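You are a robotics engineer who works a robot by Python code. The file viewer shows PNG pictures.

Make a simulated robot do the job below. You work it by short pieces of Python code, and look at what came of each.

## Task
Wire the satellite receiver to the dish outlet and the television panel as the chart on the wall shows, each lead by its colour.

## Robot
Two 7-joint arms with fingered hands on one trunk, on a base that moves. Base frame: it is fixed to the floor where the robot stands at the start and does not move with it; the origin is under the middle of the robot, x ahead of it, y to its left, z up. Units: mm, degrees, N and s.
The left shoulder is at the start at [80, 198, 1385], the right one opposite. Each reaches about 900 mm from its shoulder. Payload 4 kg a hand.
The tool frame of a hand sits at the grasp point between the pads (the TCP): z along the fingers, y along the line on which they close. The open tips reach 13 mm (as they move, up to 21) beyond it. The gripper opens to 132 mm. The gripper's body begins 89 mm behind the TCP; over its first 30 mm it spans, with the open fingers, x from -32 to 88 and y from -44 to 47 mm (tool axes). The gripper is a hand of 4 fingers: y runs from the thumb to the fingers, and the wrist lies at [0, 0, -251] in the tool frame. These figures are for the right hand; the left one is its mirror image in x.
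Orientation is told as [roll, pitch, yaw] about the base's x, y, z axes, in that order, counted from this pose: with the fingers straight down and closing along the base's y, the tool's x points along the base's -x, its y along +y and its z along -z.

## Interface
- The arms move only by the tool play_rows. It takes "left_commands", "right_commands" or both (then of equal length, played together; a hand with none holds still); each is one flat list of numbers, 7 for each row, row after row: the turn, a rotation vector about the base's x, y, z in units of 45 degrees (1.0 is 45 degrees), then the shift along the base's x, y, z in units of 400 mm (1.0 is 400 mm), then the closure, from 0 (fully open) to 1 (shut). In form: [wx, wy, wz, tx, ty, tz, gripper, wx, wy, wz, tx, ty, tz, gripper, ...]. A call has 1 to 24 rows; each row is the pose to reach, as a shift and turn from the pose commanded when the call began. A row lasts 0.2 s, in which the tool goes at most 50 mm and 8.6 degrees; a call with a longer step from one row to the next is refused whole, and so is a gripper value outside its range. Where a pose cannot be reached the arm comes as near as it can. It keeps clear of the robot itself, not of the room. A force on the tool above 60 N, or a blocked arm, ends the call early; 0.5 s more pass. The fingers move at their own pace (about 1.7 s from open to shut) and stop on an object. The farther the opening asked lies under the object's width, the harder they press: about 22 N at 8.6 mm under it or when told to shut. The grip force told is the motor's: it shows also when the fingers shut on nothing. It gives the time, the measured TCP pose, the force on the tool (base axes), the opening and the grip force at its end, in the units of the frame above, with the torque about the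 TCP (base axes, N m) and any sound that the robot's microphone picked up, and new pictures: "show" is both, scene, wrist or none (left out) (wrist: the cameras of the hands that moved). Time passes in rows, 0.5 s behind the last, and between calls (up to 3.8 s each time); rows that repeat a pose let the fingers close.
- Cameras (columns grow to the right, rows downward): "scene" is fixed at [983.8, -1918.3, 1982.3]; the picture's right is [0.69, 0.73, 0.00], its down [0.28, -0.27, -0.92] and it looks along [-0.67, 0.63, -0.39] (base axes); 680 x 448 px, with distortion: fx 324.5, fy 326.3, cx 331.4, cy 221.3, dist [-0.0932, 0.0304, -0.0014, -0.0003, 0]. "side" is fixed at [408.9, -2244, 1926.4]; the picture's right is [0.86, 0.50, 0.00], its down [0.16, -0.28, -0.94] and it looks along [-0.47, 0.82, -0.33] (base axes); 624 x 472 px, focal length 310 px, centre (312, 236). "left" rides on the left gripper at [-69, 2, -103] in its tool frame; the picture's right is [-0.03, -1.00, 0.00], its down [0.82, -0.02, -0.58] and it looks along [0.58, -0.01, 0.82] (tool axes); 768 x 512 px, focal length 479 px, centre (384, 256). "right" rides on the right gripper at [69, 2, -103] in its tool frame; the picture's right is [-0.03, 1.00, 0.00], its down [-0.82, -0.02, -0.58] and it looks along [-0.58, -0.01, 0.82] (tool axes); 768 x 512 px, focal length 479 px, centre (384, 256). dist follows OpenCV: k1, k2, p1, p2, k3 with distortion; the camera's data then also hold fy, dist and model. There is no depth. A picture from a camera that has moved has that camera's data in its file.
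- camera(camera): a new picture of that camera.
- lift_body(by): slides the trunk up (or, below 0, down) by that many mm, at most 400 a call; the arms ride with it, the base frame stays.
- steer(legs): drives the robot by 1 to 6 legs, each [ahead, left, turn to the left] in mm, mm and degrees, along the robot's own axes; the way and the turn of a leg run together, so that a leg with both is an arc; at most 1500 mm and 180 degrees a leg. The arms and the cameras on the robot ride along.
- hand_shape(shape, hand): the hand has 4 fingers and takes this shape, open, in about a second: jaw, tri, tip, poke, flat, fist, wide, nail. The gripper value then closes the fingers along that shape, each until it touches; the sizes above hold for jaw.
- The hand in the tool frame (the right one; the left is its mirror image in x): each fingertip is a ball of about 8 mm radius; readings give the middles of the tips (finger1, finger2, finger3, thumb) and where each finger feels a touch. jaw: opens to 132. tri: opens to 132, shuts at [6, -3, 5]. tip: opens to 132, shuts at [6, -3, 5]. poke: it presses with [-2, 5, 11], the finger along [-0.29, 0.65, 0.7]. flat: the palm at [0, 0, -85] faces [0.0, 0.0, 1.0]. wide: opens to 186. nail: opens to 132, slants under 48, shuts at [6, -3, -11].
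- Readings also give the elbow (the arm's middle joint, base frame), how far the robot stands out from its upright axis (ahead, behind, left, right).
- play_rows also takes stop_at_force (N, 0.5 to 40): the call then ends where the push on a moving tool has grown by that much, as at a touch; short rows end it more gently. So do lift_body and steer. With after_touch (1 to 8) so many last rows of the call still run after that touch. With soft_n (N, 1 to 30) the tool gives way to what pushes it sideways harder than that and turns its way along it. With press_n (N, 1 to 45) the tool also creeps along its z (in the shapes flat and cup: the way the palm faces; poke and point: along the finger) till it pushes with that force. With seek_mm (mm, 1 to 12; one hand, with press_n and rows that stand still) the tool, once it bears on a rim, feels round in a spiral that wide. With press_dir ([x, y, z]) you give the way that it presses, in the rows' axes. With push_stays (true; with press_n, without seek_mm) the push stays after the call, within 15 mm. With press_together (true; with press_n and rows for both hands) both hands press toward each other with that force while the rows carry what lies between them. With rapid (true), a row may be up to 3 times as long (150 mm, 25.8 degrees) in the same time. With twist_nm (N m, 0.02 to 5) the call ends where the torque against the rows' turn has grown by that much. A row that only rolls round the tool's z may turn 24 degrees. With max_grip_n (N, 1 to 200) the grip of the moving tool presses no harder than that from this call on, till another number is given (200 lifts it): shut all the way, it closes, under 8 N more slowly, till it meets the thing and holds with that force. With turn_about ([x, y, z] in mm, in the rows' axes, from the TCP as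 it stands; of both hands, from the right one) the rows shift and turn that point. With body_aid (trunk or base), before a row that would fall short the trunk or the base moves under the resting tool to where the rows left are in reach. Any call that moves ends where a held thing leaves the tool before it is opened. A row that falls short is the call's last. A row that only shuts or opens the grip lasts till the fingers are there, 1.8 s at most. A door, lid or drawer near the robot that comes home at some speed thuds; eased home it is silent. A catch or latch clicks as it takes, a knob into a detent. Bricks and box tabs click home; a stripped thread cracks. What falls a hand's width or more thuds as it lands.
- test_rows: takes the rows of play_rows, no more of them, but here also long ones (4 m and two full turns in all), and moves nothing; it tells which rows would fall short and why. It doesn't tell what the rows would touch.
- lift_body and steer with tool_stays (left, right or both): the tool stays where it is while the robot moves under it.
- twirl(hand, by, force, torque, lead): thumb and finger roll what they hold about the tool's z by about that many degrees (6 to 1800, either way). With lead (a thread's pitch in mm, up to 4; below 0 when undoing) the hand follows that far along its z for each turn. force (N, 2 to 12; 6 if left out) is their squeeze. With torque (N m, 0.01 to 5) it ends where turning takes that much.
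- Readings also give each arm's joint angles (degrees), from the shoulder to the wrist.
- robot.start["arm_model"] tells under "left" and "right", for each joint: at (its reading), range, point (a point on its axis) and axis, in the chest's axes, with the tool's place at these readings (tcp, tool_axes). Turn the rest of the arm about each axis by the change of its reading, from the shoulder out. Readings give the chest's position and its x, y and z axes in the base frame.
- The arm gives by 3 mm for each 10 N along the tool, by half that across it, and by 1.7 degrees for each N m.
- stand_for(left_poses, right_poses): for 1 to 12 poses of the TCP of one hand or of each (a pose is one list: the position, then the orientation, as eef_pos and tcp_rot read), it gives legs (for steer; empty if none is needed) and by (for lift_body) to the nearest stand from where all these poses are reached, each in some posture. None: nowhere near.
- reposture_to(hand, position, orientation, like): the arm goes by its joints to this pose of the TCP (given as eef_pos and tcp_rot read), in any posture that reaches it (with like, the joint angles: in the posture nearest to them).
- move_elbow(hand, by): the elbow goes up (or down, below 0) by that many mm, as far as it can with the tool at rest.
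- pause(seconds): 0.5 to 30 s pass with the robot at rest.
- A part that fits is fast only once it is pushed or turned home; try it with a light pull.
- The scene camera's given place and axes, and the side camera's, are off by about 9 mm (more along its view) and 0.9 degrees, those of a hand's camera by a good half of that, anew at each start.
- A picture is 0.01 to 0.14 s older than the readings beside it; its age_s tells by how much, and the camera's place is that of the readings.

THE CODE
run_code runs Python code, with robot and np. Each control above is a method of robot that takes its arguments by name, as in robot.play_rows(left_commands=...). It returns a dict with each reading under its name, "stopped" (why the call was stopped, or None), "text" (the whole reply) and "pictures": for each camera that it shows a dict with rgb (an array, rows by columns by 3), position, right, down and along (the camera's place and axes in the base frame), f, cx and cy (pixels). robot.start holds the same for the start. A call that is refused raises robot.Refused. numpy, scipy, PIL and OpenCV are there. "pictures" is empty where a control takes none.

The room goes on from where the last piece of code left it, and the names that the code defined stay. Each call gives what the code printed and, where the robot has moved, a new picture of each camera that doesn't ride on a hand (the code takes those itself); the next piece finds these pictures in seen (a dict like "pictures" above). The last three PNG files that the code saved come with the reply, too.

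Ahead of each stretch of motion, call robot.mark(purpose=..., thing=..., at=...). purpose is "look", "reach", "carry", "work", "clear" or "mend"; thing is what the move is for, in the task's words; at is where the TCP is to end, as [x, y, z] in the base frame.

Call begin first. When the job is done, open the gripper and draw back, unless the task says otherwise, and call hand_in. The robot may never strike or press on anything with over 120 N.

Request:
begin()

```text
The code runs in /workdir/runs/start0.
clock: 0.0
left_eef_pos: [351.7, 486.2, 1045.1]
left_tcp_rot: [0.0, -0.1, -0.1]
left_ft_force: [0.6, -0.3, -0.5]
left_torque: [0.02, 0.02, -0.03]
left_width: 132.2
left_gripper_force: 0.2
left_shape: jaw
left_fingertips: [[-17.9, 73.9, 5.6], [17.9, 73.5, 4.6], [18.6, -74.1, 4.6], [-18.1, -73.2, 5.7]]
left_joint angles: [47.1, -19.8, 82.4, 55.3, 106.4, 163.3, 149.3]
left_elbow: [153.3, 274.2, 1181.2]
right_eef_pos: [560.2, -585.8, 1044.8]
right_tcp_rot: [0.1, 0.1, 0.0]
right_ft_force: [-1.2, 0.9, -0.7]
right_torque: [-0.03, 0.01, 0.03]
right_width: 131.9
right_gripper_force: 0.1
right_shape: jaw
right_fingertips: [[17.5, 73.4, 5.1], [-18.4, 74.3, 4.5], [-18.7, -73.9, 4.4], [18.0, -73.9, 5.7]]
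right_joint angles: [39.1, 63.9, -7.0, 47.9, 131.5, 132.4, 2.3]
right_elbow: [322.1, -395.4, 1246.8]
trunk travel left (down, up): [-794.0, 46.0]
robot x, y, heading: [0.6, -2.2, 0.1]
stands out: [613.0, 275.0, 570.0, 670.0]
chest position: [3.5, -1.0, 1388.1]
chest axes: [[1.0, 0.0, -0.0023], [0.0, 1.0, 0.0006], [0.0023, -0.0006, 1.0]]
at 0 s; pictures: scene, side
```

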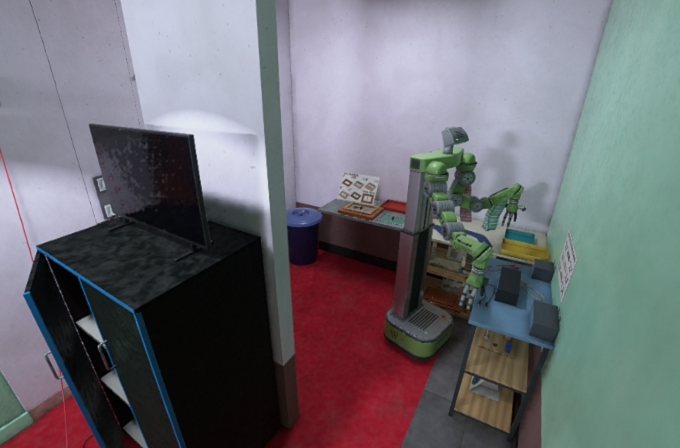

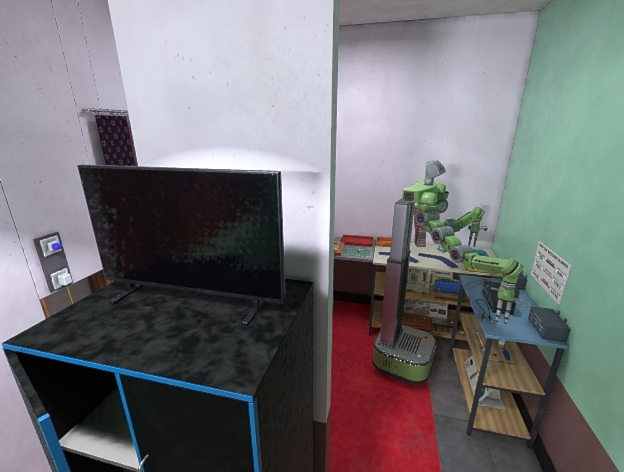

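```python
from PIL import Image
import cv2
print(robot.start.keys())
P={}
for c in ['scene','side','left','right']:
    r=robot.camera(camera=c)
    p=r['pictures'][c]
    P[c]=p
    print(c,{k:v for k,v in p.items() if k!='rgb'})
Image.fromarray(P['left']['rgb']).save('l.png')
Image.fromarray(P['right']['rgb']).save('r.png')
a=Image.fromarray(P['scene']['rgb']).crop((440,200,600,380)).resize((800,900),Image.LANCZOS)
b=Image.fromarray(P['side']['rgb']).crop((440,210,600,390)).resize((800,900),Image.LANCZOS)
w=Image.new('RGB',(1600,900));w.paste(a,(0,0));w.paste(b,(800,0));w.save('z.png')
print(robot.start['arm_model'])
```

```text
dict_keys(['stopped', 'text', 'clock', 'left_eef_pos', 'left_tcp_rot', 'left_ft_force', 'left_torque', 'left_width', 'left_gripper_force', 'left_shape', 'left_fingertips', 'left_joint angles', 'left_elbow', 'right_eef_pos', 'right_tcp_rot', 'right_ft_force', 'right_torque', 'right_width', 'right_gripper_force', 'right_shape', 'right_fingertips', 'right_joint angles', 'right_elbow', 'trunk travel left (down, up)', 'robot x, y, heading', 'stands out', 'chest position', 'chest axes', 'pictures', 'arm_model'])
scene {'position': array([  983.8, -1918.3,  1982.3]), 'right': array([0.686 , 0.7276, 0.    ]), 'down': array([ 0.2836, -0.2674, -0.9209]), 'along': array([-0.67  ,  0.6318, -0.3897]), 'f': 324.5, 'cx': 331.4, 'cy': 221.3, 'fy': 326.3, 'dist': array([-0.0932,  0.0304, -0.0014, -0.0003,  0.    ]), 'model': 'radial', 'age_s': 0.052}
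side {'position': array([  408.9, -2244. ,  1926.4]), 'right': array([0.8646, 0.5025, 0.    ]), 'down': array([ 0.1647, -0.2833, -0.9448]), 'along': array([-0.4747,  0.8168, -0.3277]), 'f': 309.5, 'cx': 312.0, 'cy': 236.0, 'age_s': 0.074}
left {'position': array([ 420.6,  488.2, 1148.2]), 'right': array([ 2.350e-02, -9.997e-01,  1.000e-04]), 'down': array([-0.8161, -0.0191,  0.5776]), 'along': array([-0.5774, -0.0136, -0.8163]), 'f': 478.8, 'cx': 384.0, 'cy': 256.0, 'age_s': 0.035}
right {'position': array([ 490.9, -585.5, 1147.4]), 'right': array([2.410e-02, 9.997e-01, 3.000e-04]), 'down': array([ 0.8162, -0.0199,  0.5774]), 'along': array([ 0.5772, -0.0138, -0.8165]), 'f': 478.8, 'cx': 384.0, 'cy': 256.0, 'age_s': 0.02}
{'left': {'at': [47.08, -19.78, 82.44, 55.32, 106.4, 163.32, 149.29], 'range': [[-107.0, 107.0], [-66.0, 124.0], [-26.0, 95.0], [2.0, 147.0], [-164.0, 164.0], [-164.0, 164.0], [-172.0, 172.0]], 'point': [[76.5, 198.5, 96.2], [76.8, 198.4, -3.8], [38.5, 156.7, -161.9], [151.4, 278.0, -206.8], [221.6, 353.6, -192.7], [346.2, 487.8, -95.2], [346.4, 487.8, -165.2]], 'axis': [[-0.0023, 0.0006, 1.0], [0.7323, -0.681, 0.0021], [0.7323, -0.681, 0.0021], [0.7323, -0.681, 0.0021], [-0.6003, -0.647, -0.4702], [-0.7464, -0.4421, 0.4975], [-0.0039, 0.0005, 1.0]], 'slides': [False, False, False, False, False, False, False], 'tcp': [347.1, 487.7, -346.5], 'tool_axes': [[-1.0, -0.0001, -0.0039], [-0.0001, 1.0, -0.0005], [0.0039, -0.0005, -1.0]]}, 'right': {'at': [39.14, 63.95, -6.99, 47.88, 131.49, 132.35, 2.31], 'range': [[-107.0, 107.0], [-66.0, 124.0], [-26.0, 95.0], [2.0, 147.0], [-164.0, 164.0], [-164.0, 164.0], [-172.0, 172.0]], 'point': [[76.5, -196.6, 96.5], [76.8, -196.7, -3.6], [194.0, -291.9, -77.0], [318.5, -393.3, -138.0], [398.9, -458.7, -147.6], [554.3,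 -585.2, -94.1], [554.6, -585.3, -164.1]], 'axis': [[0.0023, -0.0006, -1.0], [-0.6313, -0.7756, -0.001], [-0.6313, -0.7756, -0.001], [-0.6313, -0.7756, -0.001], [0.7491, -0.6101, 0.2581], [0.8671, 0.0345, -0.497], [0.0037, -0.0007, -1.0]], 'slides': [False, False, False, False, False, False, False], 'tcp': [555.3, -585.4, -345.4], 'tool_axes': [[-1.0, 0.0001, -0.0037], [0.0001, 1.0, -0.0007], [0.0037, -0.0007, -1.0]]}}
at 0 s; pictures: l.png, r.png, z.png
```

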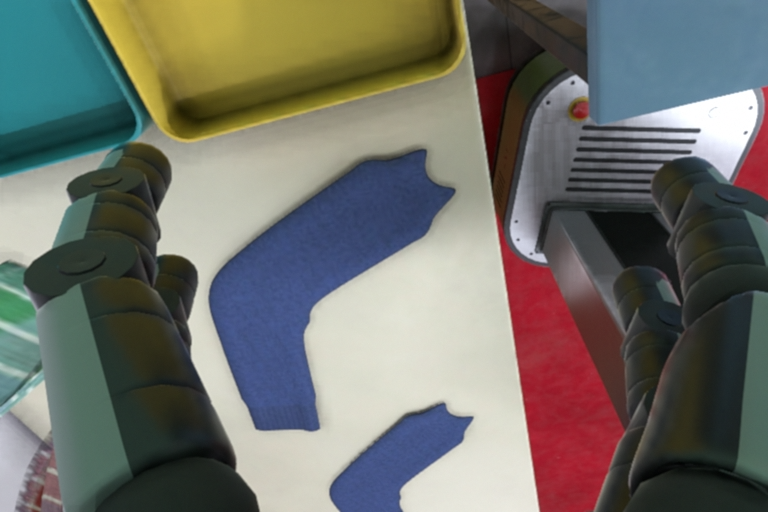

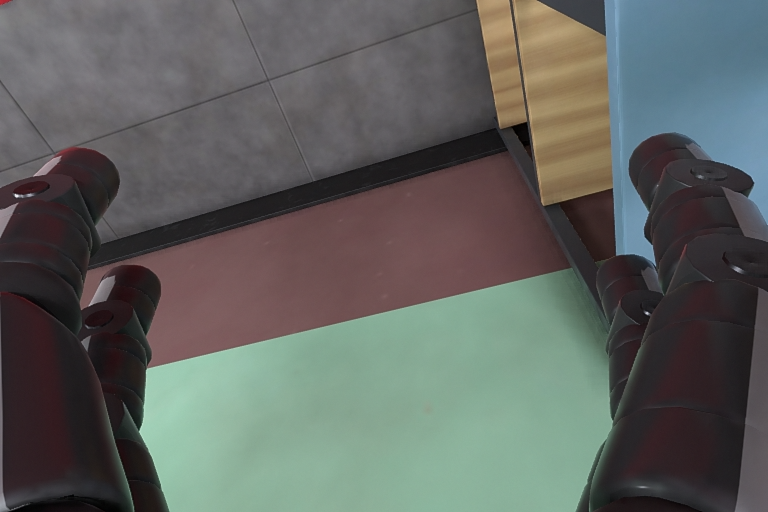

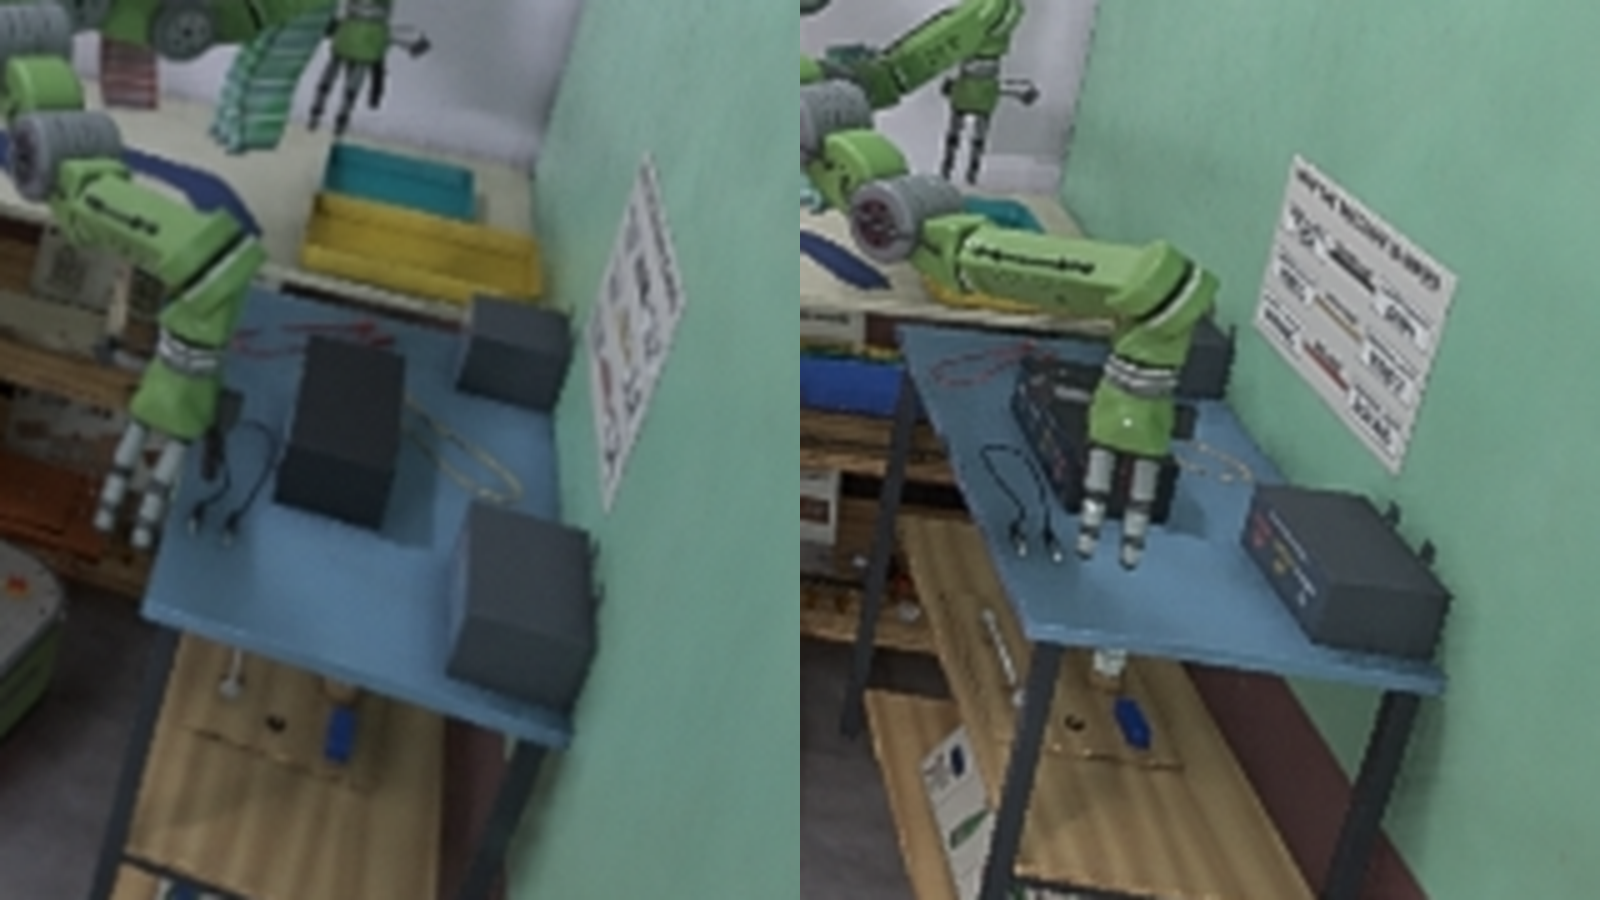

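```python
from scipy.spatial.transform import Rotation as Rot
np.set_printoptions(precision=1,suppress=True,linewidth=160)
def ray(p,u,v):
    fy=p.get('fy',p['f'])
    if 'dist' in p:
        K=np.array([[p['f'],0,p['cx']],[0,fy,p['cy']],[0,0,1]])
        x,y=cv2.undistortPoints(np.array([[[u,v]]],float),K,np.array(p['dist']))[0,0]
    else:
        x=(u-p['cx'])/p['f'];y=(v-p['cy'])/fy
    d=np.array(p['right'])*x+np.array(p['down'])*y+np.array(p['along'])
    return np.array(p['position'],float),d/np.linalg.norm(d)
def tri(*obs):
    A=np.zeros((3,3));b=np.zeros(3);rs=[]
    for p,u,v in obs:
        o,d=ray(p,u,v);M=np.eye(3)-np.outer(d,d);A+=M;b+=M@o;rs.append((o,M))
    X=np.linalg.solve(A,b)
    return X,np.array([np.linalg.norm(M@(X-o)) for o,M in rs])
def onz(p,u,v,z):
    o,d=ray(p,u,v);return o+d*(z-o[2])/d[2]
def proj(p,X):
    q=np.array(X,float)-p['position'];x=q@p['right'];y=q@p['down'];z=q@p['along']
    x/=z;y/=z
    if 'dist' in p:
        k1,k2,p1,p2,k3=p['dist'];r2=x*x+y*y;s=1+k1*r2+k2*r2*r2
        x,y=x*s+2*p1*x*y+p2*(r2+2*x*x),y*s+p1*(r2+2*y*y)+2*p2*x*y
    return np.array([p['cx']+p['f']*x,p['cy']+p.get('fy',p['f'])*y])
sc=lambda u,v:(P['scene'],440+u/5-.5,200+v/5-.5)
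sd=lambda u,v:(P['side'],440+(u-800)/5-.5,210+v/5-.5)
for n,a,b in [('tbl nl',(143,608),(1027,628)),('tbl nr',(570,735),(1445,680)),
 ('chart TL',(647,150),(1297,153)),('chart TR',(686,298),(1459,277)),('chart BR',(608,515),(1397,473)),('chart BL',(585,350),(1254,322)),
 ('boxR top far front',(470,503),(1260,483)),('boxR top near front',(472,600),(1328,585)),('boxR bot near front',(447,675),(1312,643)),('boxR top near back',(598,625),(1450,597)),
 ('blk plug1',(192,537),(1022,550)),('blk plug2',(225,542),(1058,557)),('recv bot near back',(381,527),(1168,522)),('Rfinger',(141,540),(1131,562))]:
    print(n,*tri(sc(*a),sd(*b)))
```

```text
tbl nl [ 511.5 -480.5  835.8] [11.9 11.9]
tbl nr [ 898.8 -374.5  846. ] [10.9 10.9]
chart TL [ 740.6  201.2 1230.4] [8.1 8.1]
chart TR [ 854.1 -192.  1233.3] [11.2 11.2]
chart BR [ 851.8 -191.1  984. ] [8.8 8.8]
chart BL [741.3 189.6 977.5] [0.5 0.5]
boxR top far front [ 730.1 -193.   935.5] [10.3 10.3]
boxR top near front [ 783.1 -354.1  920.4] [18.5 18.5]
boxR bot near front [ 783.5 -368.9  844.9] [10.8 10.8]
boxR top near back [ 888.4 -333.2  934.2] [21.9 21.9]
blk plug1 [ 499.1 -336.9  846.7] [9.3 9.3]
blk plug2 [ 535.4 -337.   854.4] [13.4 13.4]
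recv bot near back [ 651.4 -181.7  852.8] [13.2 13.2]
Rfinger [ 568.8 -699.2 1074.4] [12.6 12.6]
at 0 s; pictures: none, as the robot has not moved
```

```python
R0=np.diag([-1.,1,-1])
def RM(rpy): return Rot.from_euler('xyz',rpy,degrees=True).as_matrix()@R0
def RPY(R): return Rot.from_matrix(R@R0).as_euler('xyz',degrees=True)
S={'last':robot.start}
CMD={h:[np.array(robot.start[h+'_eef_pos'],float),RM(robot.start[h+'_tcp_rot']),0.0] for h in ('left','right')}
def sync(h,r=None):
    r=r or S['last'];CMD[h][0]=np.array(r[h+'_eef_pos'],float);CMD[h][1]=RM(r[h+'_tcp_rot'])
def meas(h,r=None):
    r=r or S['last'];return np.array(r[h+'_eef_pos'],float),RM(r[h+'_tcp_rot'])
def path(h,wps,vmax=42,wmax=7.0,n=None,start=None):
    # wps: list of (pos,R,grip); one eased run through all of them
    pts=[tuple(start or CMD[h])]+[(np.array(p,float),R,g) for p,R,g in wps]
    L=[max(np.linalg.norm(b[0]-a[0])/vmax,np.degrees(Rot.from_matrix(b[1]@a[1].T).magnitude())/wmax,1e-3) for a,b in zip(pts,pts[1:])]
    T=sum(L);cum=np.r_[0,np.cumsum(L)]
    N=n or int(np.ceil(T))+2
    w=np.ones(N)
    if N>=4: w[0]=w[-1]=.4;w[1]=w[-2]=.8
    s=np.cumsum(w)/w.sum()*T
    out=[]
    for t in s:
        i=min(np.searchsorted(cum,t-1e-9)-1,len(L)-1);i=max(i,0);f=(t-cum[i])/L[i];a,b=pts[i],pts[i+1]
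        R=Rot.from_rotvec(Rot.from_matrix(b[1]@a[1].T).as_rotvec()*f).as_matrix()@a[1]
        out.append((a[0]+(b[0]-a[0])*f,R,a[2]+(b[2]-a[2])*f))
    return out
def rows(h,poses):
    p0,Rr,_=CMD[h];o=[]
    for p,R,g in poses:
        o+=list(np.degrees(Rot.from_matrix(R@Rr.T).as_rotvec())/45)+list((np.array(p)-p0)/400)+[float(np.clip(g,0,1))]
    return [float(x) for x in o]
def brief(r,hs=('right',)):
    print('t',r.get('clock'),'stopped',r['stopped'])
    for h in hs:
        print(h,'pos',r[h+'_eef_pos'],'rot',r[h+'_tcp_rot'],'F',r[h+'_ft_force'],'T',r[h+'_torque'],'w',r[h+'_width'],'g',r[h+'_gripper_force'],'q',r[h+'_joint angles'],'elb',r[h+'_elbow'])
def play(h,poses,quiet=False,**kw):
    for i in range(0,len(poses),24):
        ch=poses[i:i+24]
        r=robot.play_rows(**{h+'_commands':rows(h,ch)},**kw);S['last']=r
        CMD[h]=[np.array(ch[-1][0],float),ch[-1][1],ch[-1][2]]
        if r['stopped']: sync(h,r);break
    if not quiet: brief(r,(h,))
    return r
def test(h,poses):
    r=robot.test_rows(**{h+'_commands':rows(h,poses)});print(r['text']);return r
PICS={}
def snap(c,name,rot=False,save=True):
    p=robot.camera(camera=c)['pictures'][c]
    if c in('left','right'): p['tcp']=meas(c)
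    PICS[name]=p
    if save: Image.fromarray(p['rgb'][::-1,::-1] if rot else p['rgb']).save(name+'.png')
    return p
w=[((470,-400,1100),RM([0,-20,10]),0),((470,-190,1120),RM([0,-35,16]),0)]
test('right',path('right',w))
w=[((470,-400,1100),RM([0,-20,10]),0),((420,-190,1120),RM([0,-30,16]),0)]
test('right',path('right',w))
```

```text
every row is in reach
right fingertips at the last pose, as now bent (base frame): [[437.0, -122.0, 1104.0], [465.0, -114.0, 1125.0], [506.0, -256.0, 1125.0], [478.0, -265.0, 1104.0]]
every row is in reach
right fingertips at the last pose, as now bent (base frame): [[386.0, -123.0, 1105.0], [416.0, -114.0, 1123.0], [456.0, -256.0, 1124.0], [426.0, -265.0, 1105.0]]
at 0 s; pictures: scene, side
```

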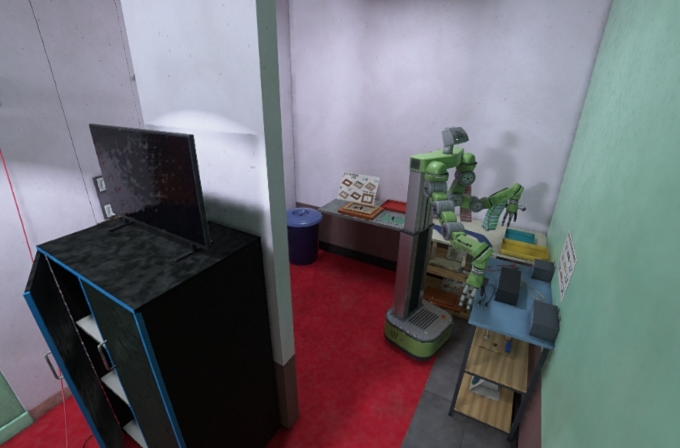

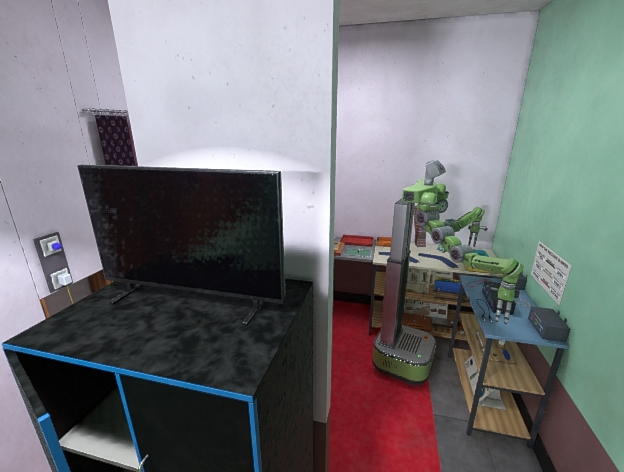

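```python
robot.mark(purpose='look',thing='the chart on the wall',at=[440,-200,1120])
r=play('right',path('right',[((440,-200,1120),RM([0,-32,16]),0)]))
p=snap('right','a1',rot=True)
Image.fromarray(p['rgb'][::-1,::-1]).resize((1536,1024),Image.LANCZOS).save('a1.png')
```

```text
t 3.5 stopped None
right pos [439.2, -200.5, 1118.4] rot [-0.1, -32.0, 16.0] F [-0.7, 0.5, 0.1] T [-0.02, 0.0, 0.01] w 131.9 g 0.2 q [9.7, -22.1, 46.2, 123.5, 123.7, 160.6, 3.7] elb [116.5, -204.9, 1090.0]
at 4 s; pictures: scene, side, a1.png
```

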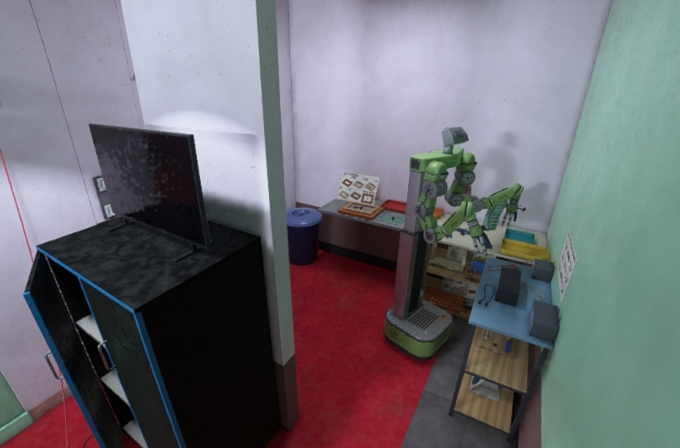

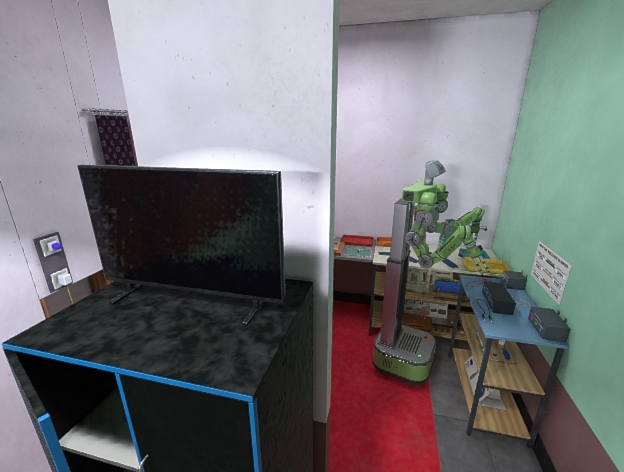

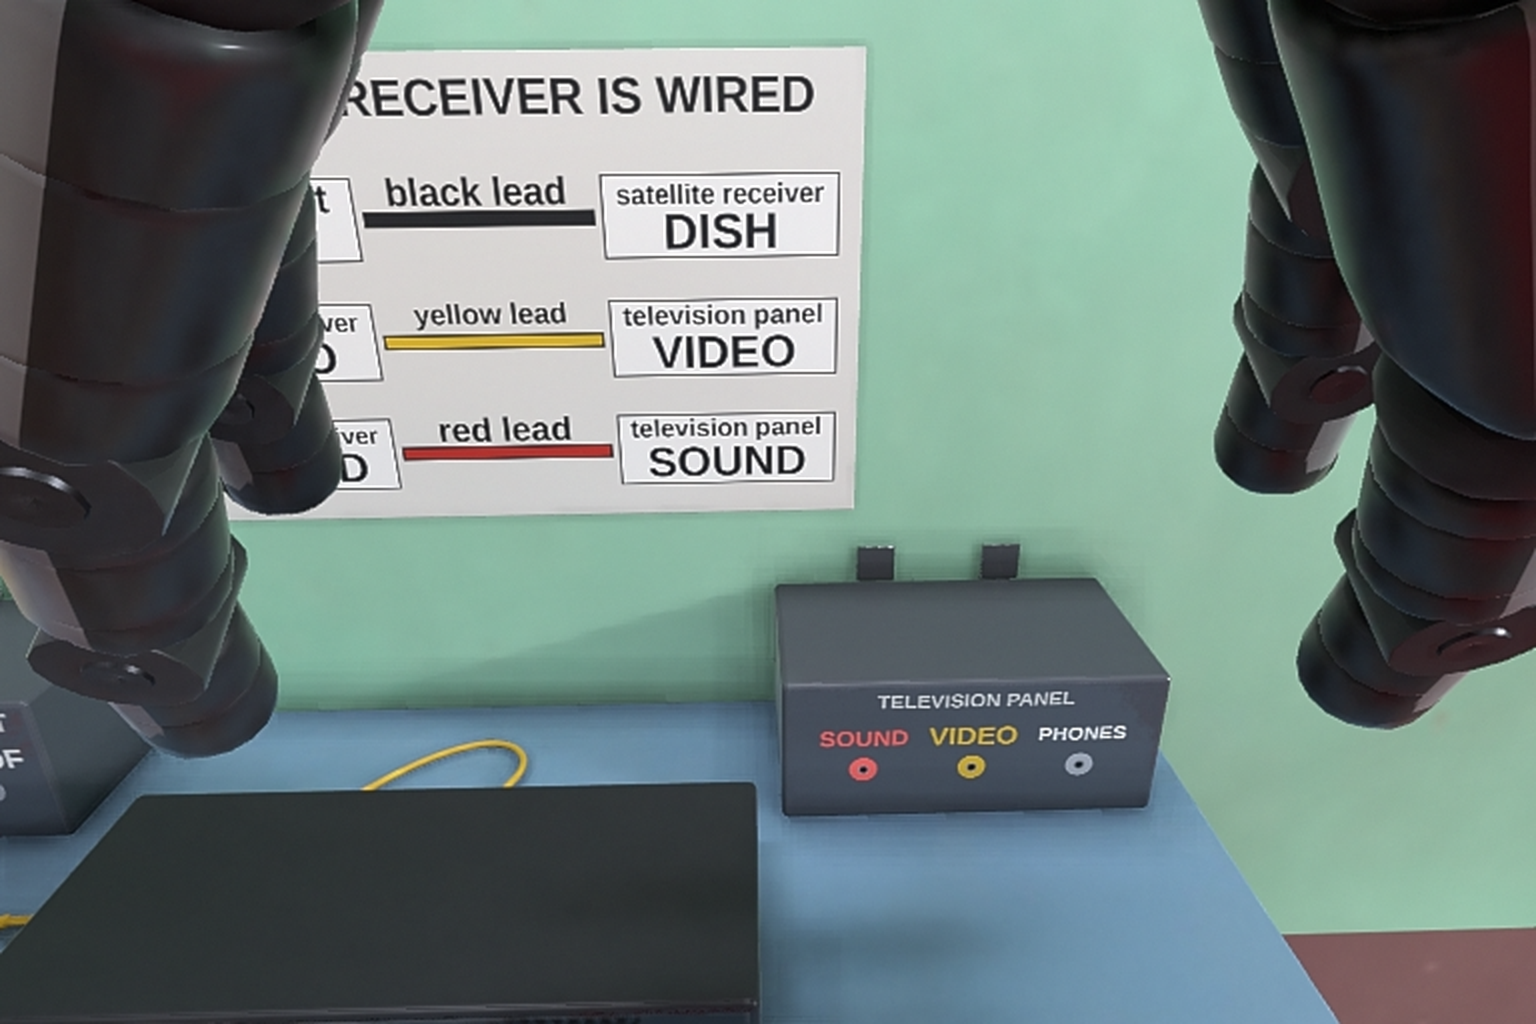

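```python
def U(name,u,v,s=2):  # pixel of an upright picture enlarged s times -> raw
    return PICS[name],767-((u+.5)/s-.5),511-((v+.5)/s-.5)
for n,uv,z in [('tv bl',(783,815),840),('tv br',(1147,805),840),('dish br',(72,833),840),('wall',(500,706),840),('wall2',(280,712),840),('wall3',(770,701),840),('edge',(1165,752),840),('edge2',(1338,1020),840),('yel',(15,920),845),
  ('rec tl',(137,797),930),('rec tr',(755,783),930),('rec fr',(757,1003),930)]:
    print(n,onz(*U('a1',*uv),z))
a=Image.fromarray(seen['scene']['rgb']).crop((460,240,570,360)).resize((880,960),Image.LANCZOS)
b=Image.fromarray(seen['side']['rgb']).crop((460,240,570,360)).resize((880,960),Image.LANCZOS)
w=Image.new('RGB',(1760,960));w.paste(a,(0,0));w.paste(b,(880,0));w.save('z.png')
```

```text
tv bl [ 707.3 -136.   840. ]
tv br [ 759.3 -315.1  840. ]
dish br [609.2 206.8 840. ]
wall [760.8  53.  840. ]
wall2 [723.7 179.  840. ]
wall3 [ 804.4 -104.3  840. ]
edge [ 807.9 -329.2  840. ]
edge2 [ 644.6 -374.3  840. ]
yel [554.5 174.8 845. ]
rec tl [554.9  81.4 930. ]
rec tr [ 619.4 -146.6  930. ]
rec fr [ 524.  -173.2  930. ]
at 4 s; pictures: z.png
```

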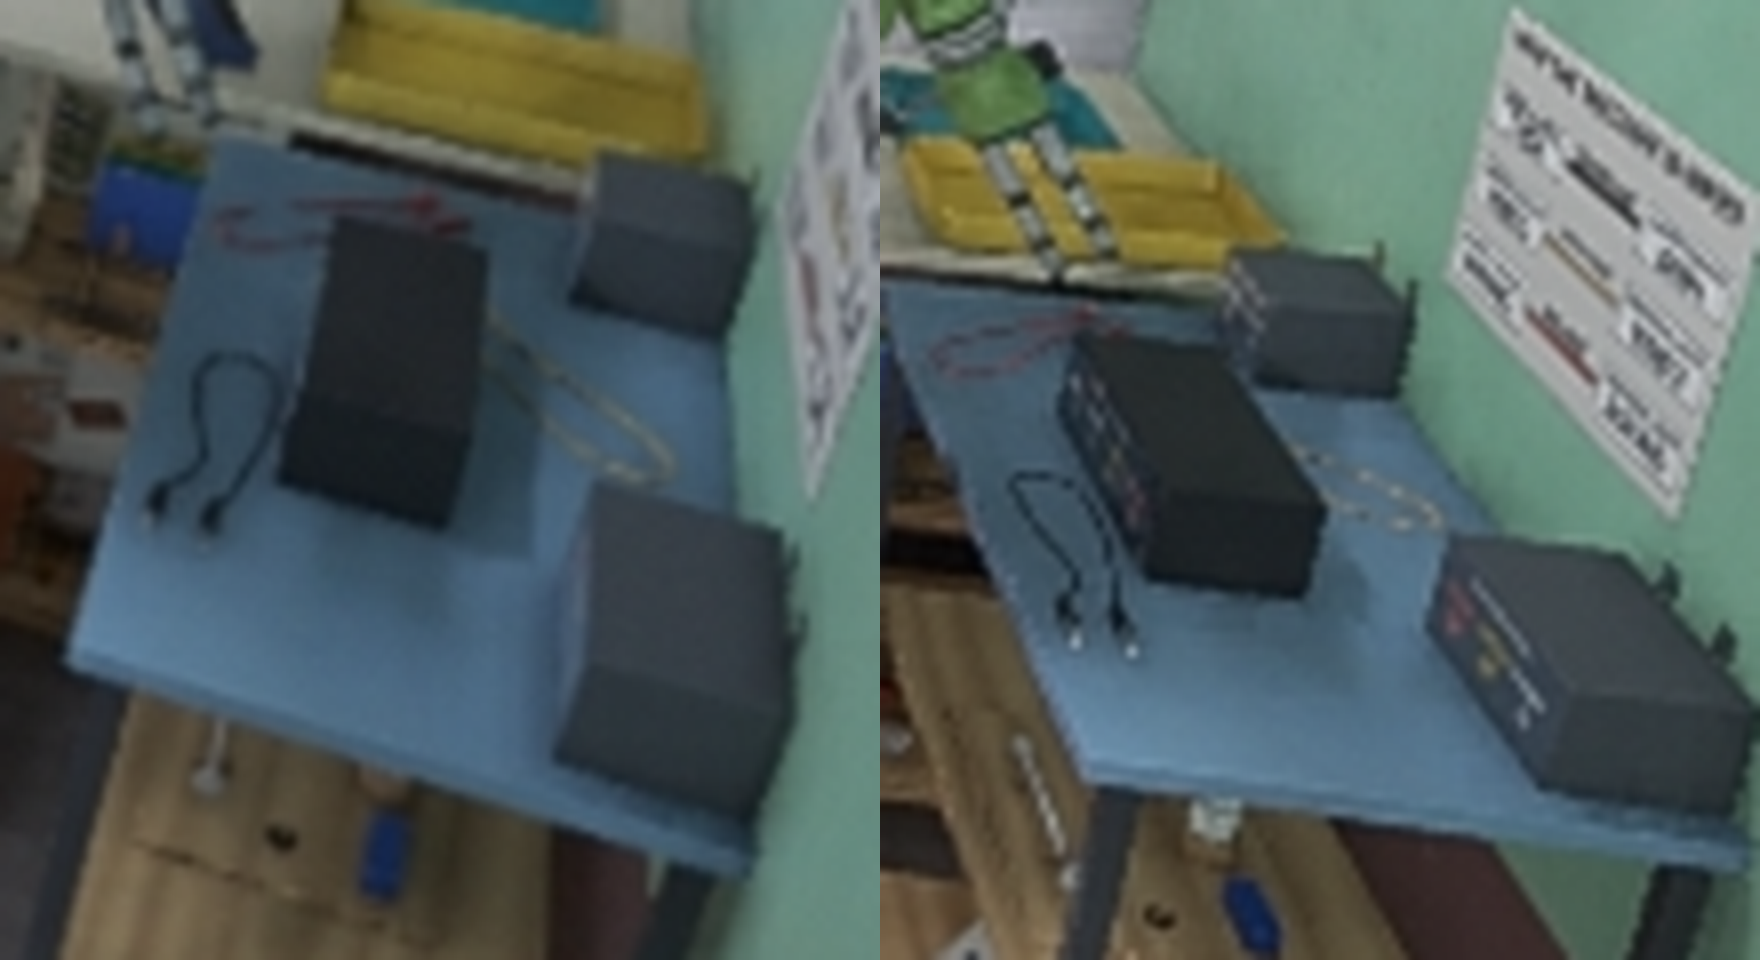

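```python
w=path('right',[((400,-40,1090),RM([0,-21,26]),0)])
t=test('right',w)
if 'every row' in t['text']:
    robot.mark(purpose='look',thing='the chart and the dish outlet',at=[400,-40,1090])
    r=play('right',w)
    p=snap('right','a2',rot=True)
    Image.fromarray(p['rgb'][::-1,::-1]).resize((1536,1024),Image.LANCZOS).save('a2.png')
```

```text
every row is in reach
right fingertips at the last pose, as now bent (base frame): [[353.0, 20.0, 1077.0], [383.0, 35.0, 1090.0], [448.0, -99.0, 1091.0], [418.0, -113.0, 1078.0]]
t 5.3 stopped None
right pos [398.8, -39.9, 1089.0] rot [-0.2, -21.0, 26.1] F [-0.2, 0.3, -0.5] T [0.01, 0.02, -0.02] w 131.9 g 0.1 q [-26.4, -27.9, 58.2, 109.0, 104.7, 164.7, 15.2] elb [111.6, -181.7, 1112.5]
at 5 s; pictures: scene, side, a2.png
```

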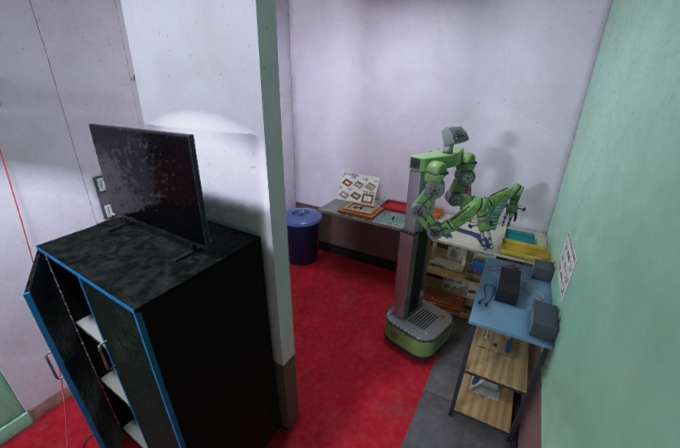

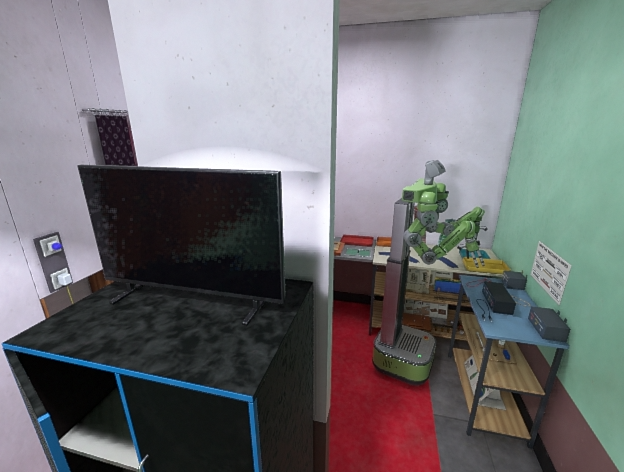

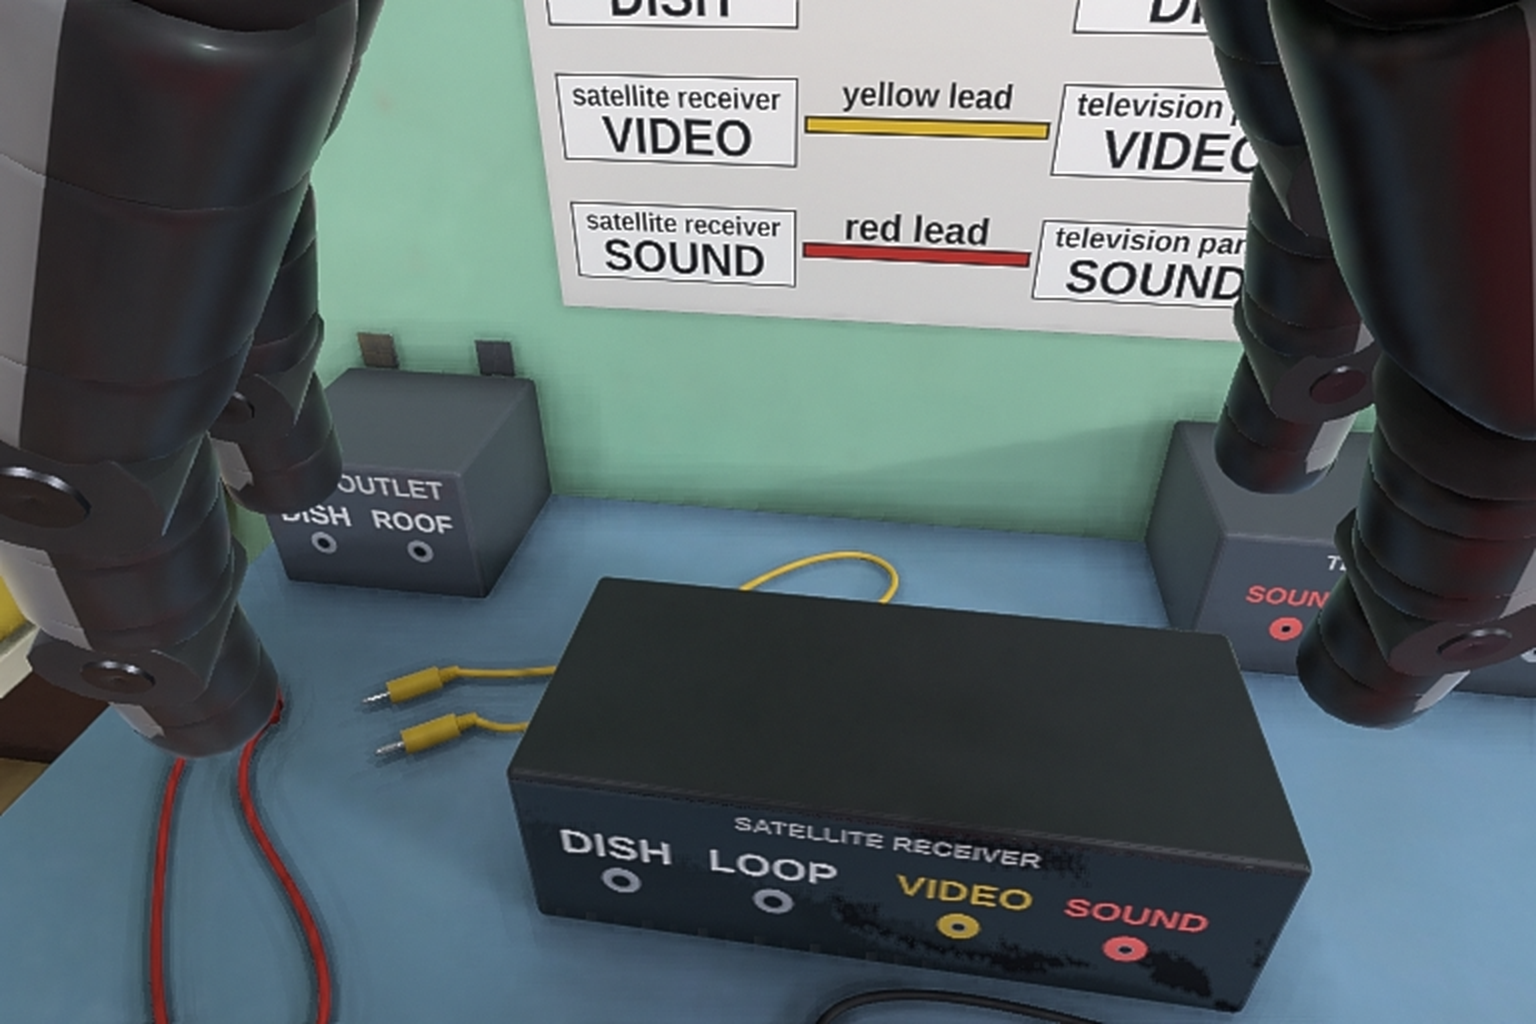

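```python
for n,a,b in [('tv SOUND',(863,769),(1285,629)),('rec top back L',(137,797),(601,578)),('rec top back R',(755,783),(1227,634)),('rec top front R',(757,1003),(1311,868)),
 ('dish bot R',(72,833),(487,597)),('dish top R',(26,703),(459,473)),('tv top back L',(777,586),(1178,423)),('tv top front L',(783,684),(1226,537)),('red bar L',(403,454),(804,249)),('red bar R',(613,451),(1030,260)),('yel bar L',(385,343),(805,124)),('yel bar R',(603,340),(1049,131)),('loop',(526,765),(897,582))]:
    print(n,*tri(U('a1',*a),U('a2',*b)))
for z in (820,830,840):
    print(z,[onz(*U('a2',*uv),z) for uv in [(540,912),(1243,1012),(288,578),(487,597),(552,495),(1146,543)]])
```

```text
tv SOUND [ 763.6 -168.   830.9] [1. 1.]
rec top back L [592.5 133.7 889. ] [0.7 0.7]
rec top back R [ 673.1 -131.3  885.3] [0.2 0.2]
rec top front R [ 560.1 -162.7  885. ] [0.3 0.3]
dish bot R [637.9 252.1 805.1] [0.7 0.7]
dish top R [642.5 257.8 886.5] [0.5 0.5]
tv top back L [862.  -94.6 887.1] [1. 1.]
tv top front L [ 747.4 -126.4  889. ] [2. 2.]
red bar L [800.4 121.  981.5] [0.7 0.7]
red bar R [837.1   1.  980.1] [0.8 0.8]
yel bar L [ 803.3  122.9 1048. ] [0.8 0.8]
yel bar R [ 834.9    0.9 1048.5] [0.8 0.8]
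loop [756.5  38.2 800.9] [1.2 1.2]
820 [array([473. ,  93.3, 820. ]), array([ 544.2, -158.9,  820. ]), array([589.8, 354.1, 820. ]), array([623.1, 237.5, 820. ]), array([726.3, 266.1, 820. ]), array([828.8, -93.9, 820. ])]
830 [array([468.1,  88.1, 830. ]), array([ 537.2, -156.6,  830. ]), array([581.4, 341.2, 830. ]), array([613.8, 228. , 830. ]), array([714. , 255.9, 830. ]), array([813.5, -93.6, 830. ])]
840 [array([463.2,  82.9, 840. ]), array([ 530.2, -154.4,  840. ]), array([573.1, 328.4, 840. ]), array([604.4, 218.6, 840. ]), array([701.6, 245.6, 840. ]), array([798.1, -93.2, 840. ])]
at 5 s; pictures: none, as the robot has not moved
```

```python
from scipy.optimize import least_squares
TH=16.4;ZT=802.
eu=np.array([np.cos(np.radians(TH)),np.sin(np.radians(TH)),0]);ev=np.array([-eu[1],eu[0],0]);ez=np.array([0,0,1.])
def T2B(u,v,z): return eu*u+ev*v+ez*z
def B2T(X): return np.array([X@eu,X@ev,X[2]])
def projN(p,X):
    q=X-p['position'];z=q@p['along'];x=q@p['right']/z;y=q@p['down']/z
    if 'dist' in p:
        k1,k2,p1,p2,k3=p['dist'];r2=x*x+y*y;s=1+k1*r2+k2*r2*r2
        x,y=x*s+2*p1*x*y+p2*(r2+2*x*x),y*s+p1*(r2+2*y*y)+2*p2*x*y
    return np.stack([p['cx']+p['f']*x,p['cy']+p.get('fy',p['f'])*y],-1)
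def ortho(p,z=805,u=(380,840),v=(-520,260),s=1.5,grid=50):
    uu,vv=np.meshgrid(np.arange(u[1],u[0],-1/s),np.arange(v[1],v[0],-1/s),indexing='ij')
    X=uu[...,None]*eu+vv[...,None]*ev+ez*z
    m=(projN(p,X)-.5).astype(np.float32)
    im=cv2.remap(p['rgb'],m[...,0],m[...,1],cv2.INTER_CUBIC)
    if grid:
        for a in range(int(np.ceil(u[0]/grid))*grid,int(u[1])+1,grid):
            y=int((u[1]-a)*s);cv2.line(im,(0,y),(12,y),(255,255,0),1);cv2.putText(im,str(a),(14,y+4),0,.45,(255,255,0),1)
        for b in range(int(np.ceil(v[0]/grid))*grid,int(v[1])+1,grid):
            x=int((v[1]-b)*s);cv2.line(im,(x,0),(x,12),(255,255,0),1);cv2.putText(im,str(b),(x-14,26),0,.45,(255,255,0),1)
    return im
# refine the scene camera's turn on known corners
kn=[((560.1,-162.7,885),(298,393)),((673.1,-131.3,885.3),(468,430)),((592.5,133.7,888),(486,250)),((642.5,257.8,886.5),(582,226)),((747.4,-126.4,888),(594,484)),((862,-94.6,887),(782,528)),((637.9,252.1,803),(570,303))]
def turned(p,w,dp=np.zeros(3)):
    q=dict(p);R=Rot.from_rotvec(w).as_matrix()
    for k in('right','down','along'):q[k]=R@p[k]
    q['position']=p['position']+dp;return q
f=lambda w:np.r_[np.concatenate([proj(turned(seen['scene'],w),X)-np.array([460+a/8,240+b/8]) for X,(a,b) in kn]),w*30]
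so=least_squares(f,np.zeros(3));print(np.degrees(so.x),so.fun)
WS=so.x
acc=np.mean([robot.camera(camera='scene')['pictures']['scene']['rgb'].astype(float) for _ in range(6)],0).astype(np.uint8)
ps=turned(seen['scene'],WS);ps['rgb']=acc
Image.fromarray(np.vstack([ortho(ps),ortho(PICS['a2'])])).save('o.png')
for n,X in [('rec FR',(560.1,-162.7,885)),('rec BR',(673.1,-131.3,885.3)),('rec BL',(592.5,133.7,888)),('out FR',(642.5,257.8,886.5)),('tv FL',(747.4,-126.4,888)),('tv BL',(862,-94.6,887)),('tvS',(763.6,-168,830.9))]: print(n,B2T(np.array(X)))
```

```text
[-0.5 -0.5 -0.7] [ 0.5  0.1  1.   1.3 -0.5  0.1  1.4 -1.2 -0.7 -0.7 -0.4  0.3 -1.3  0.1 -0.2 -0.3 -0.4]
rec FR [ 491.4 -314.2  885. ]
rec BR [ 608.6 -316.   885.3]
rec BL [606.1 -39.  888. ]
out FR [689.1  65.9 886.5]
tv FL [ 681.3 -332.3  888. ]
tv BL [ 800.2 -334.1  887. ]
tvS [ 685.1 -376.8  830.9]
at 5 s; pictures: o.png
```

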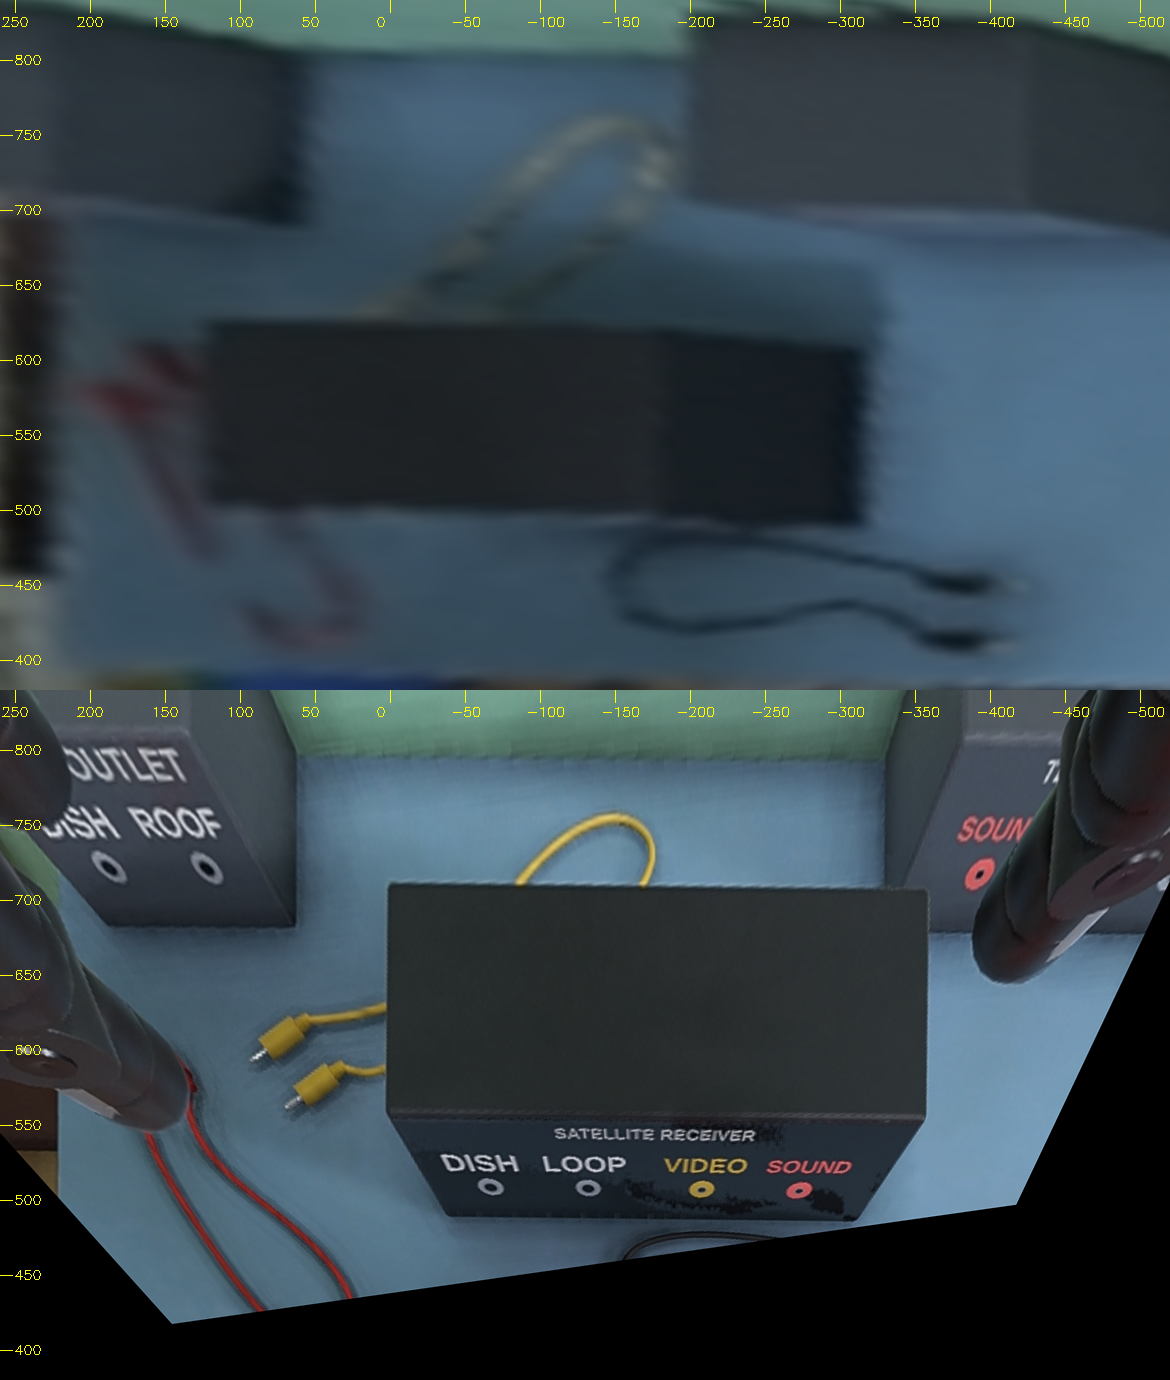

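```python
robot.mark(purpose='reach',thing='red lead',at=[520,310,810])
r=robot.hand_shape(shape='nail',hand='right');S['last']=r
print(r['text'])
p=snap('right','a3',rot=True)
```

```text
clock: 6.2
left_eef_pos: [352.3, 487.7, 1043.5]
left_tcp_rot: [0.0, 0.0, -0.1]
left_ft_force: [0.1, 0.0, 0.4]
left_torque: [0.0, 0.0, 0.02]
left_width: 132.2
left_gripper_force: 0.1
left_shape: jaw
left_fingertips: [[-17.9, 73.9, 5.6], [17.9, 73.5, 4.6], [18.6, -74.1, 4.6], [-18.1, -73.2, 5.7]]
left_joint angles: [46.9, -19.3, 81.4, 55.8, 106.6, 163.0, 149.7]
left_elbow: [157.7, 278.9, 1180.7]
right_eef_pos: [398.9, -40.1, 1089.2]
right_tcp_rot: [-0.1, -21.0, 26.1]
right_ft_force: [0.3, -0.3, -0.4]
right_torque: [0.0, -0.01, 0.01]
right_width: 131.9
right_gripper_force: 0.1
right_shape: nail
right_fingertips: [[17.5, 73.4, 5.1], [-18.4, 74.3, 4.5], [-18.7, -73.9, 4.4], [18.0, -73.9, 5.7]]
right_joint angles: [-26.3, -27.8, 58.1, 109.1, 104.9, 164.7, 15.2]
right_elbow: [111.6, -181.7, 1112.5]
trunk travel left (down, up): [-797.0, 43.0]
robot x, y, heading: [0.6, -2.2, 0.1]
stands out: [461.0, 275.0, 571.0, 306.0]
chest position: [1.2, 0.8, 1391.5]
chest axes: [[1.0, 0.0, -0.0012], [0.0, 1.0, -0.0009], [0.0012, 0.0009, 1.0]]
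at 6 s; pictures: scene, side, a3.png
```

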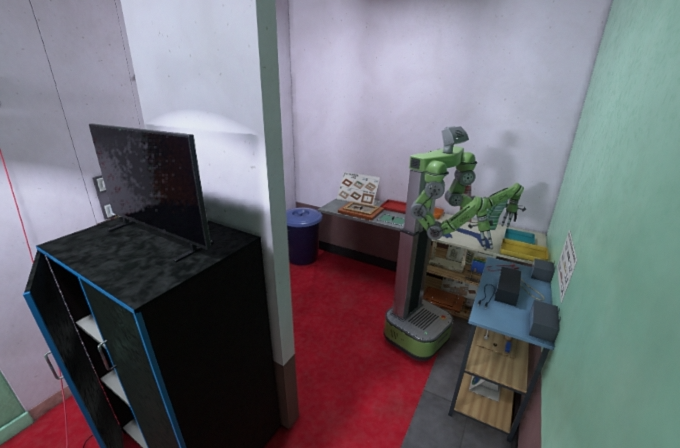

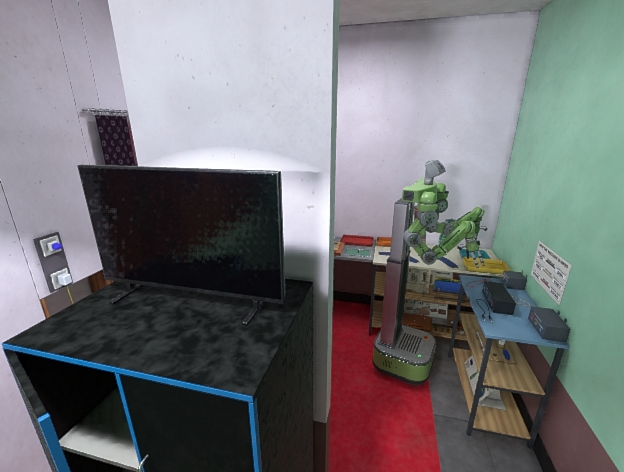

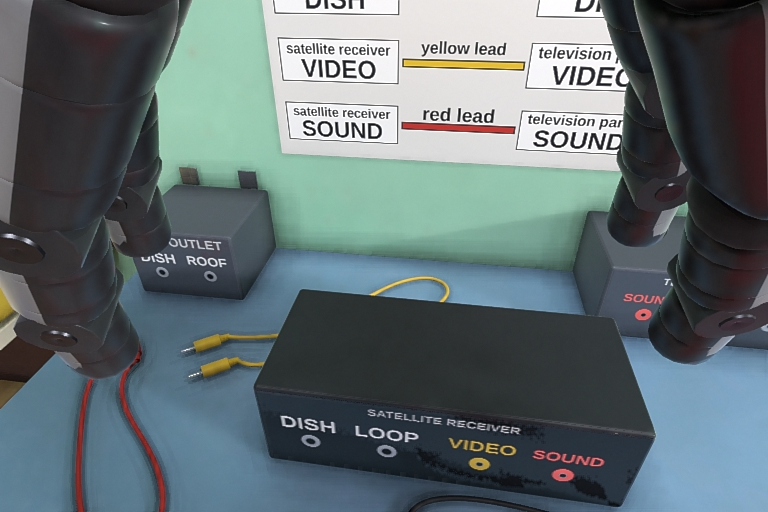

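```python
def pose(u,v,z,yaw,tilt): return [float(x) for x in list(T2B(u,v,z))+[0,-tilt,TH+yaw]]
for tilt in (0,20):
    ps_=[pose(600,150,815,30,tilt),pose(585,185,815,30,tilt),pose(615,55,815,120,tilt),pose(580,35,815,120,tilt),pose(450,-400,815,-90,tilt),pose(412,-400,815,-90,tilt),
     pose(440,-76,835,0,tilt),pose(440,-267,835,0,tilt),pose(685,-437,835,0,tilt),pose(685,160,835,0,tilt),pose(440,-200,960,0,tilt)]
    r=robot.stand_for(right_poses=ps_);print(tilt,r['text'])
    r=robot.stand_for(right_poses=[ps_[i] for i in (0,1,4,5,6,7,8,9,10)]);print(tilt,'no yellow',r['text'])
```

```text
0 legs: None
by: None
0 no yellow legs: None
by: None
20 legs: [[75.0, 75.0, 0.0], [0.0, 0.0, 15.0]]
by: -100.0
20 no yellow legs: [[75.0, 75.0, 0.0], [0.0, 0.0, 15.0]]
by: -100.0
at 6 s; pictures: scene, side
```

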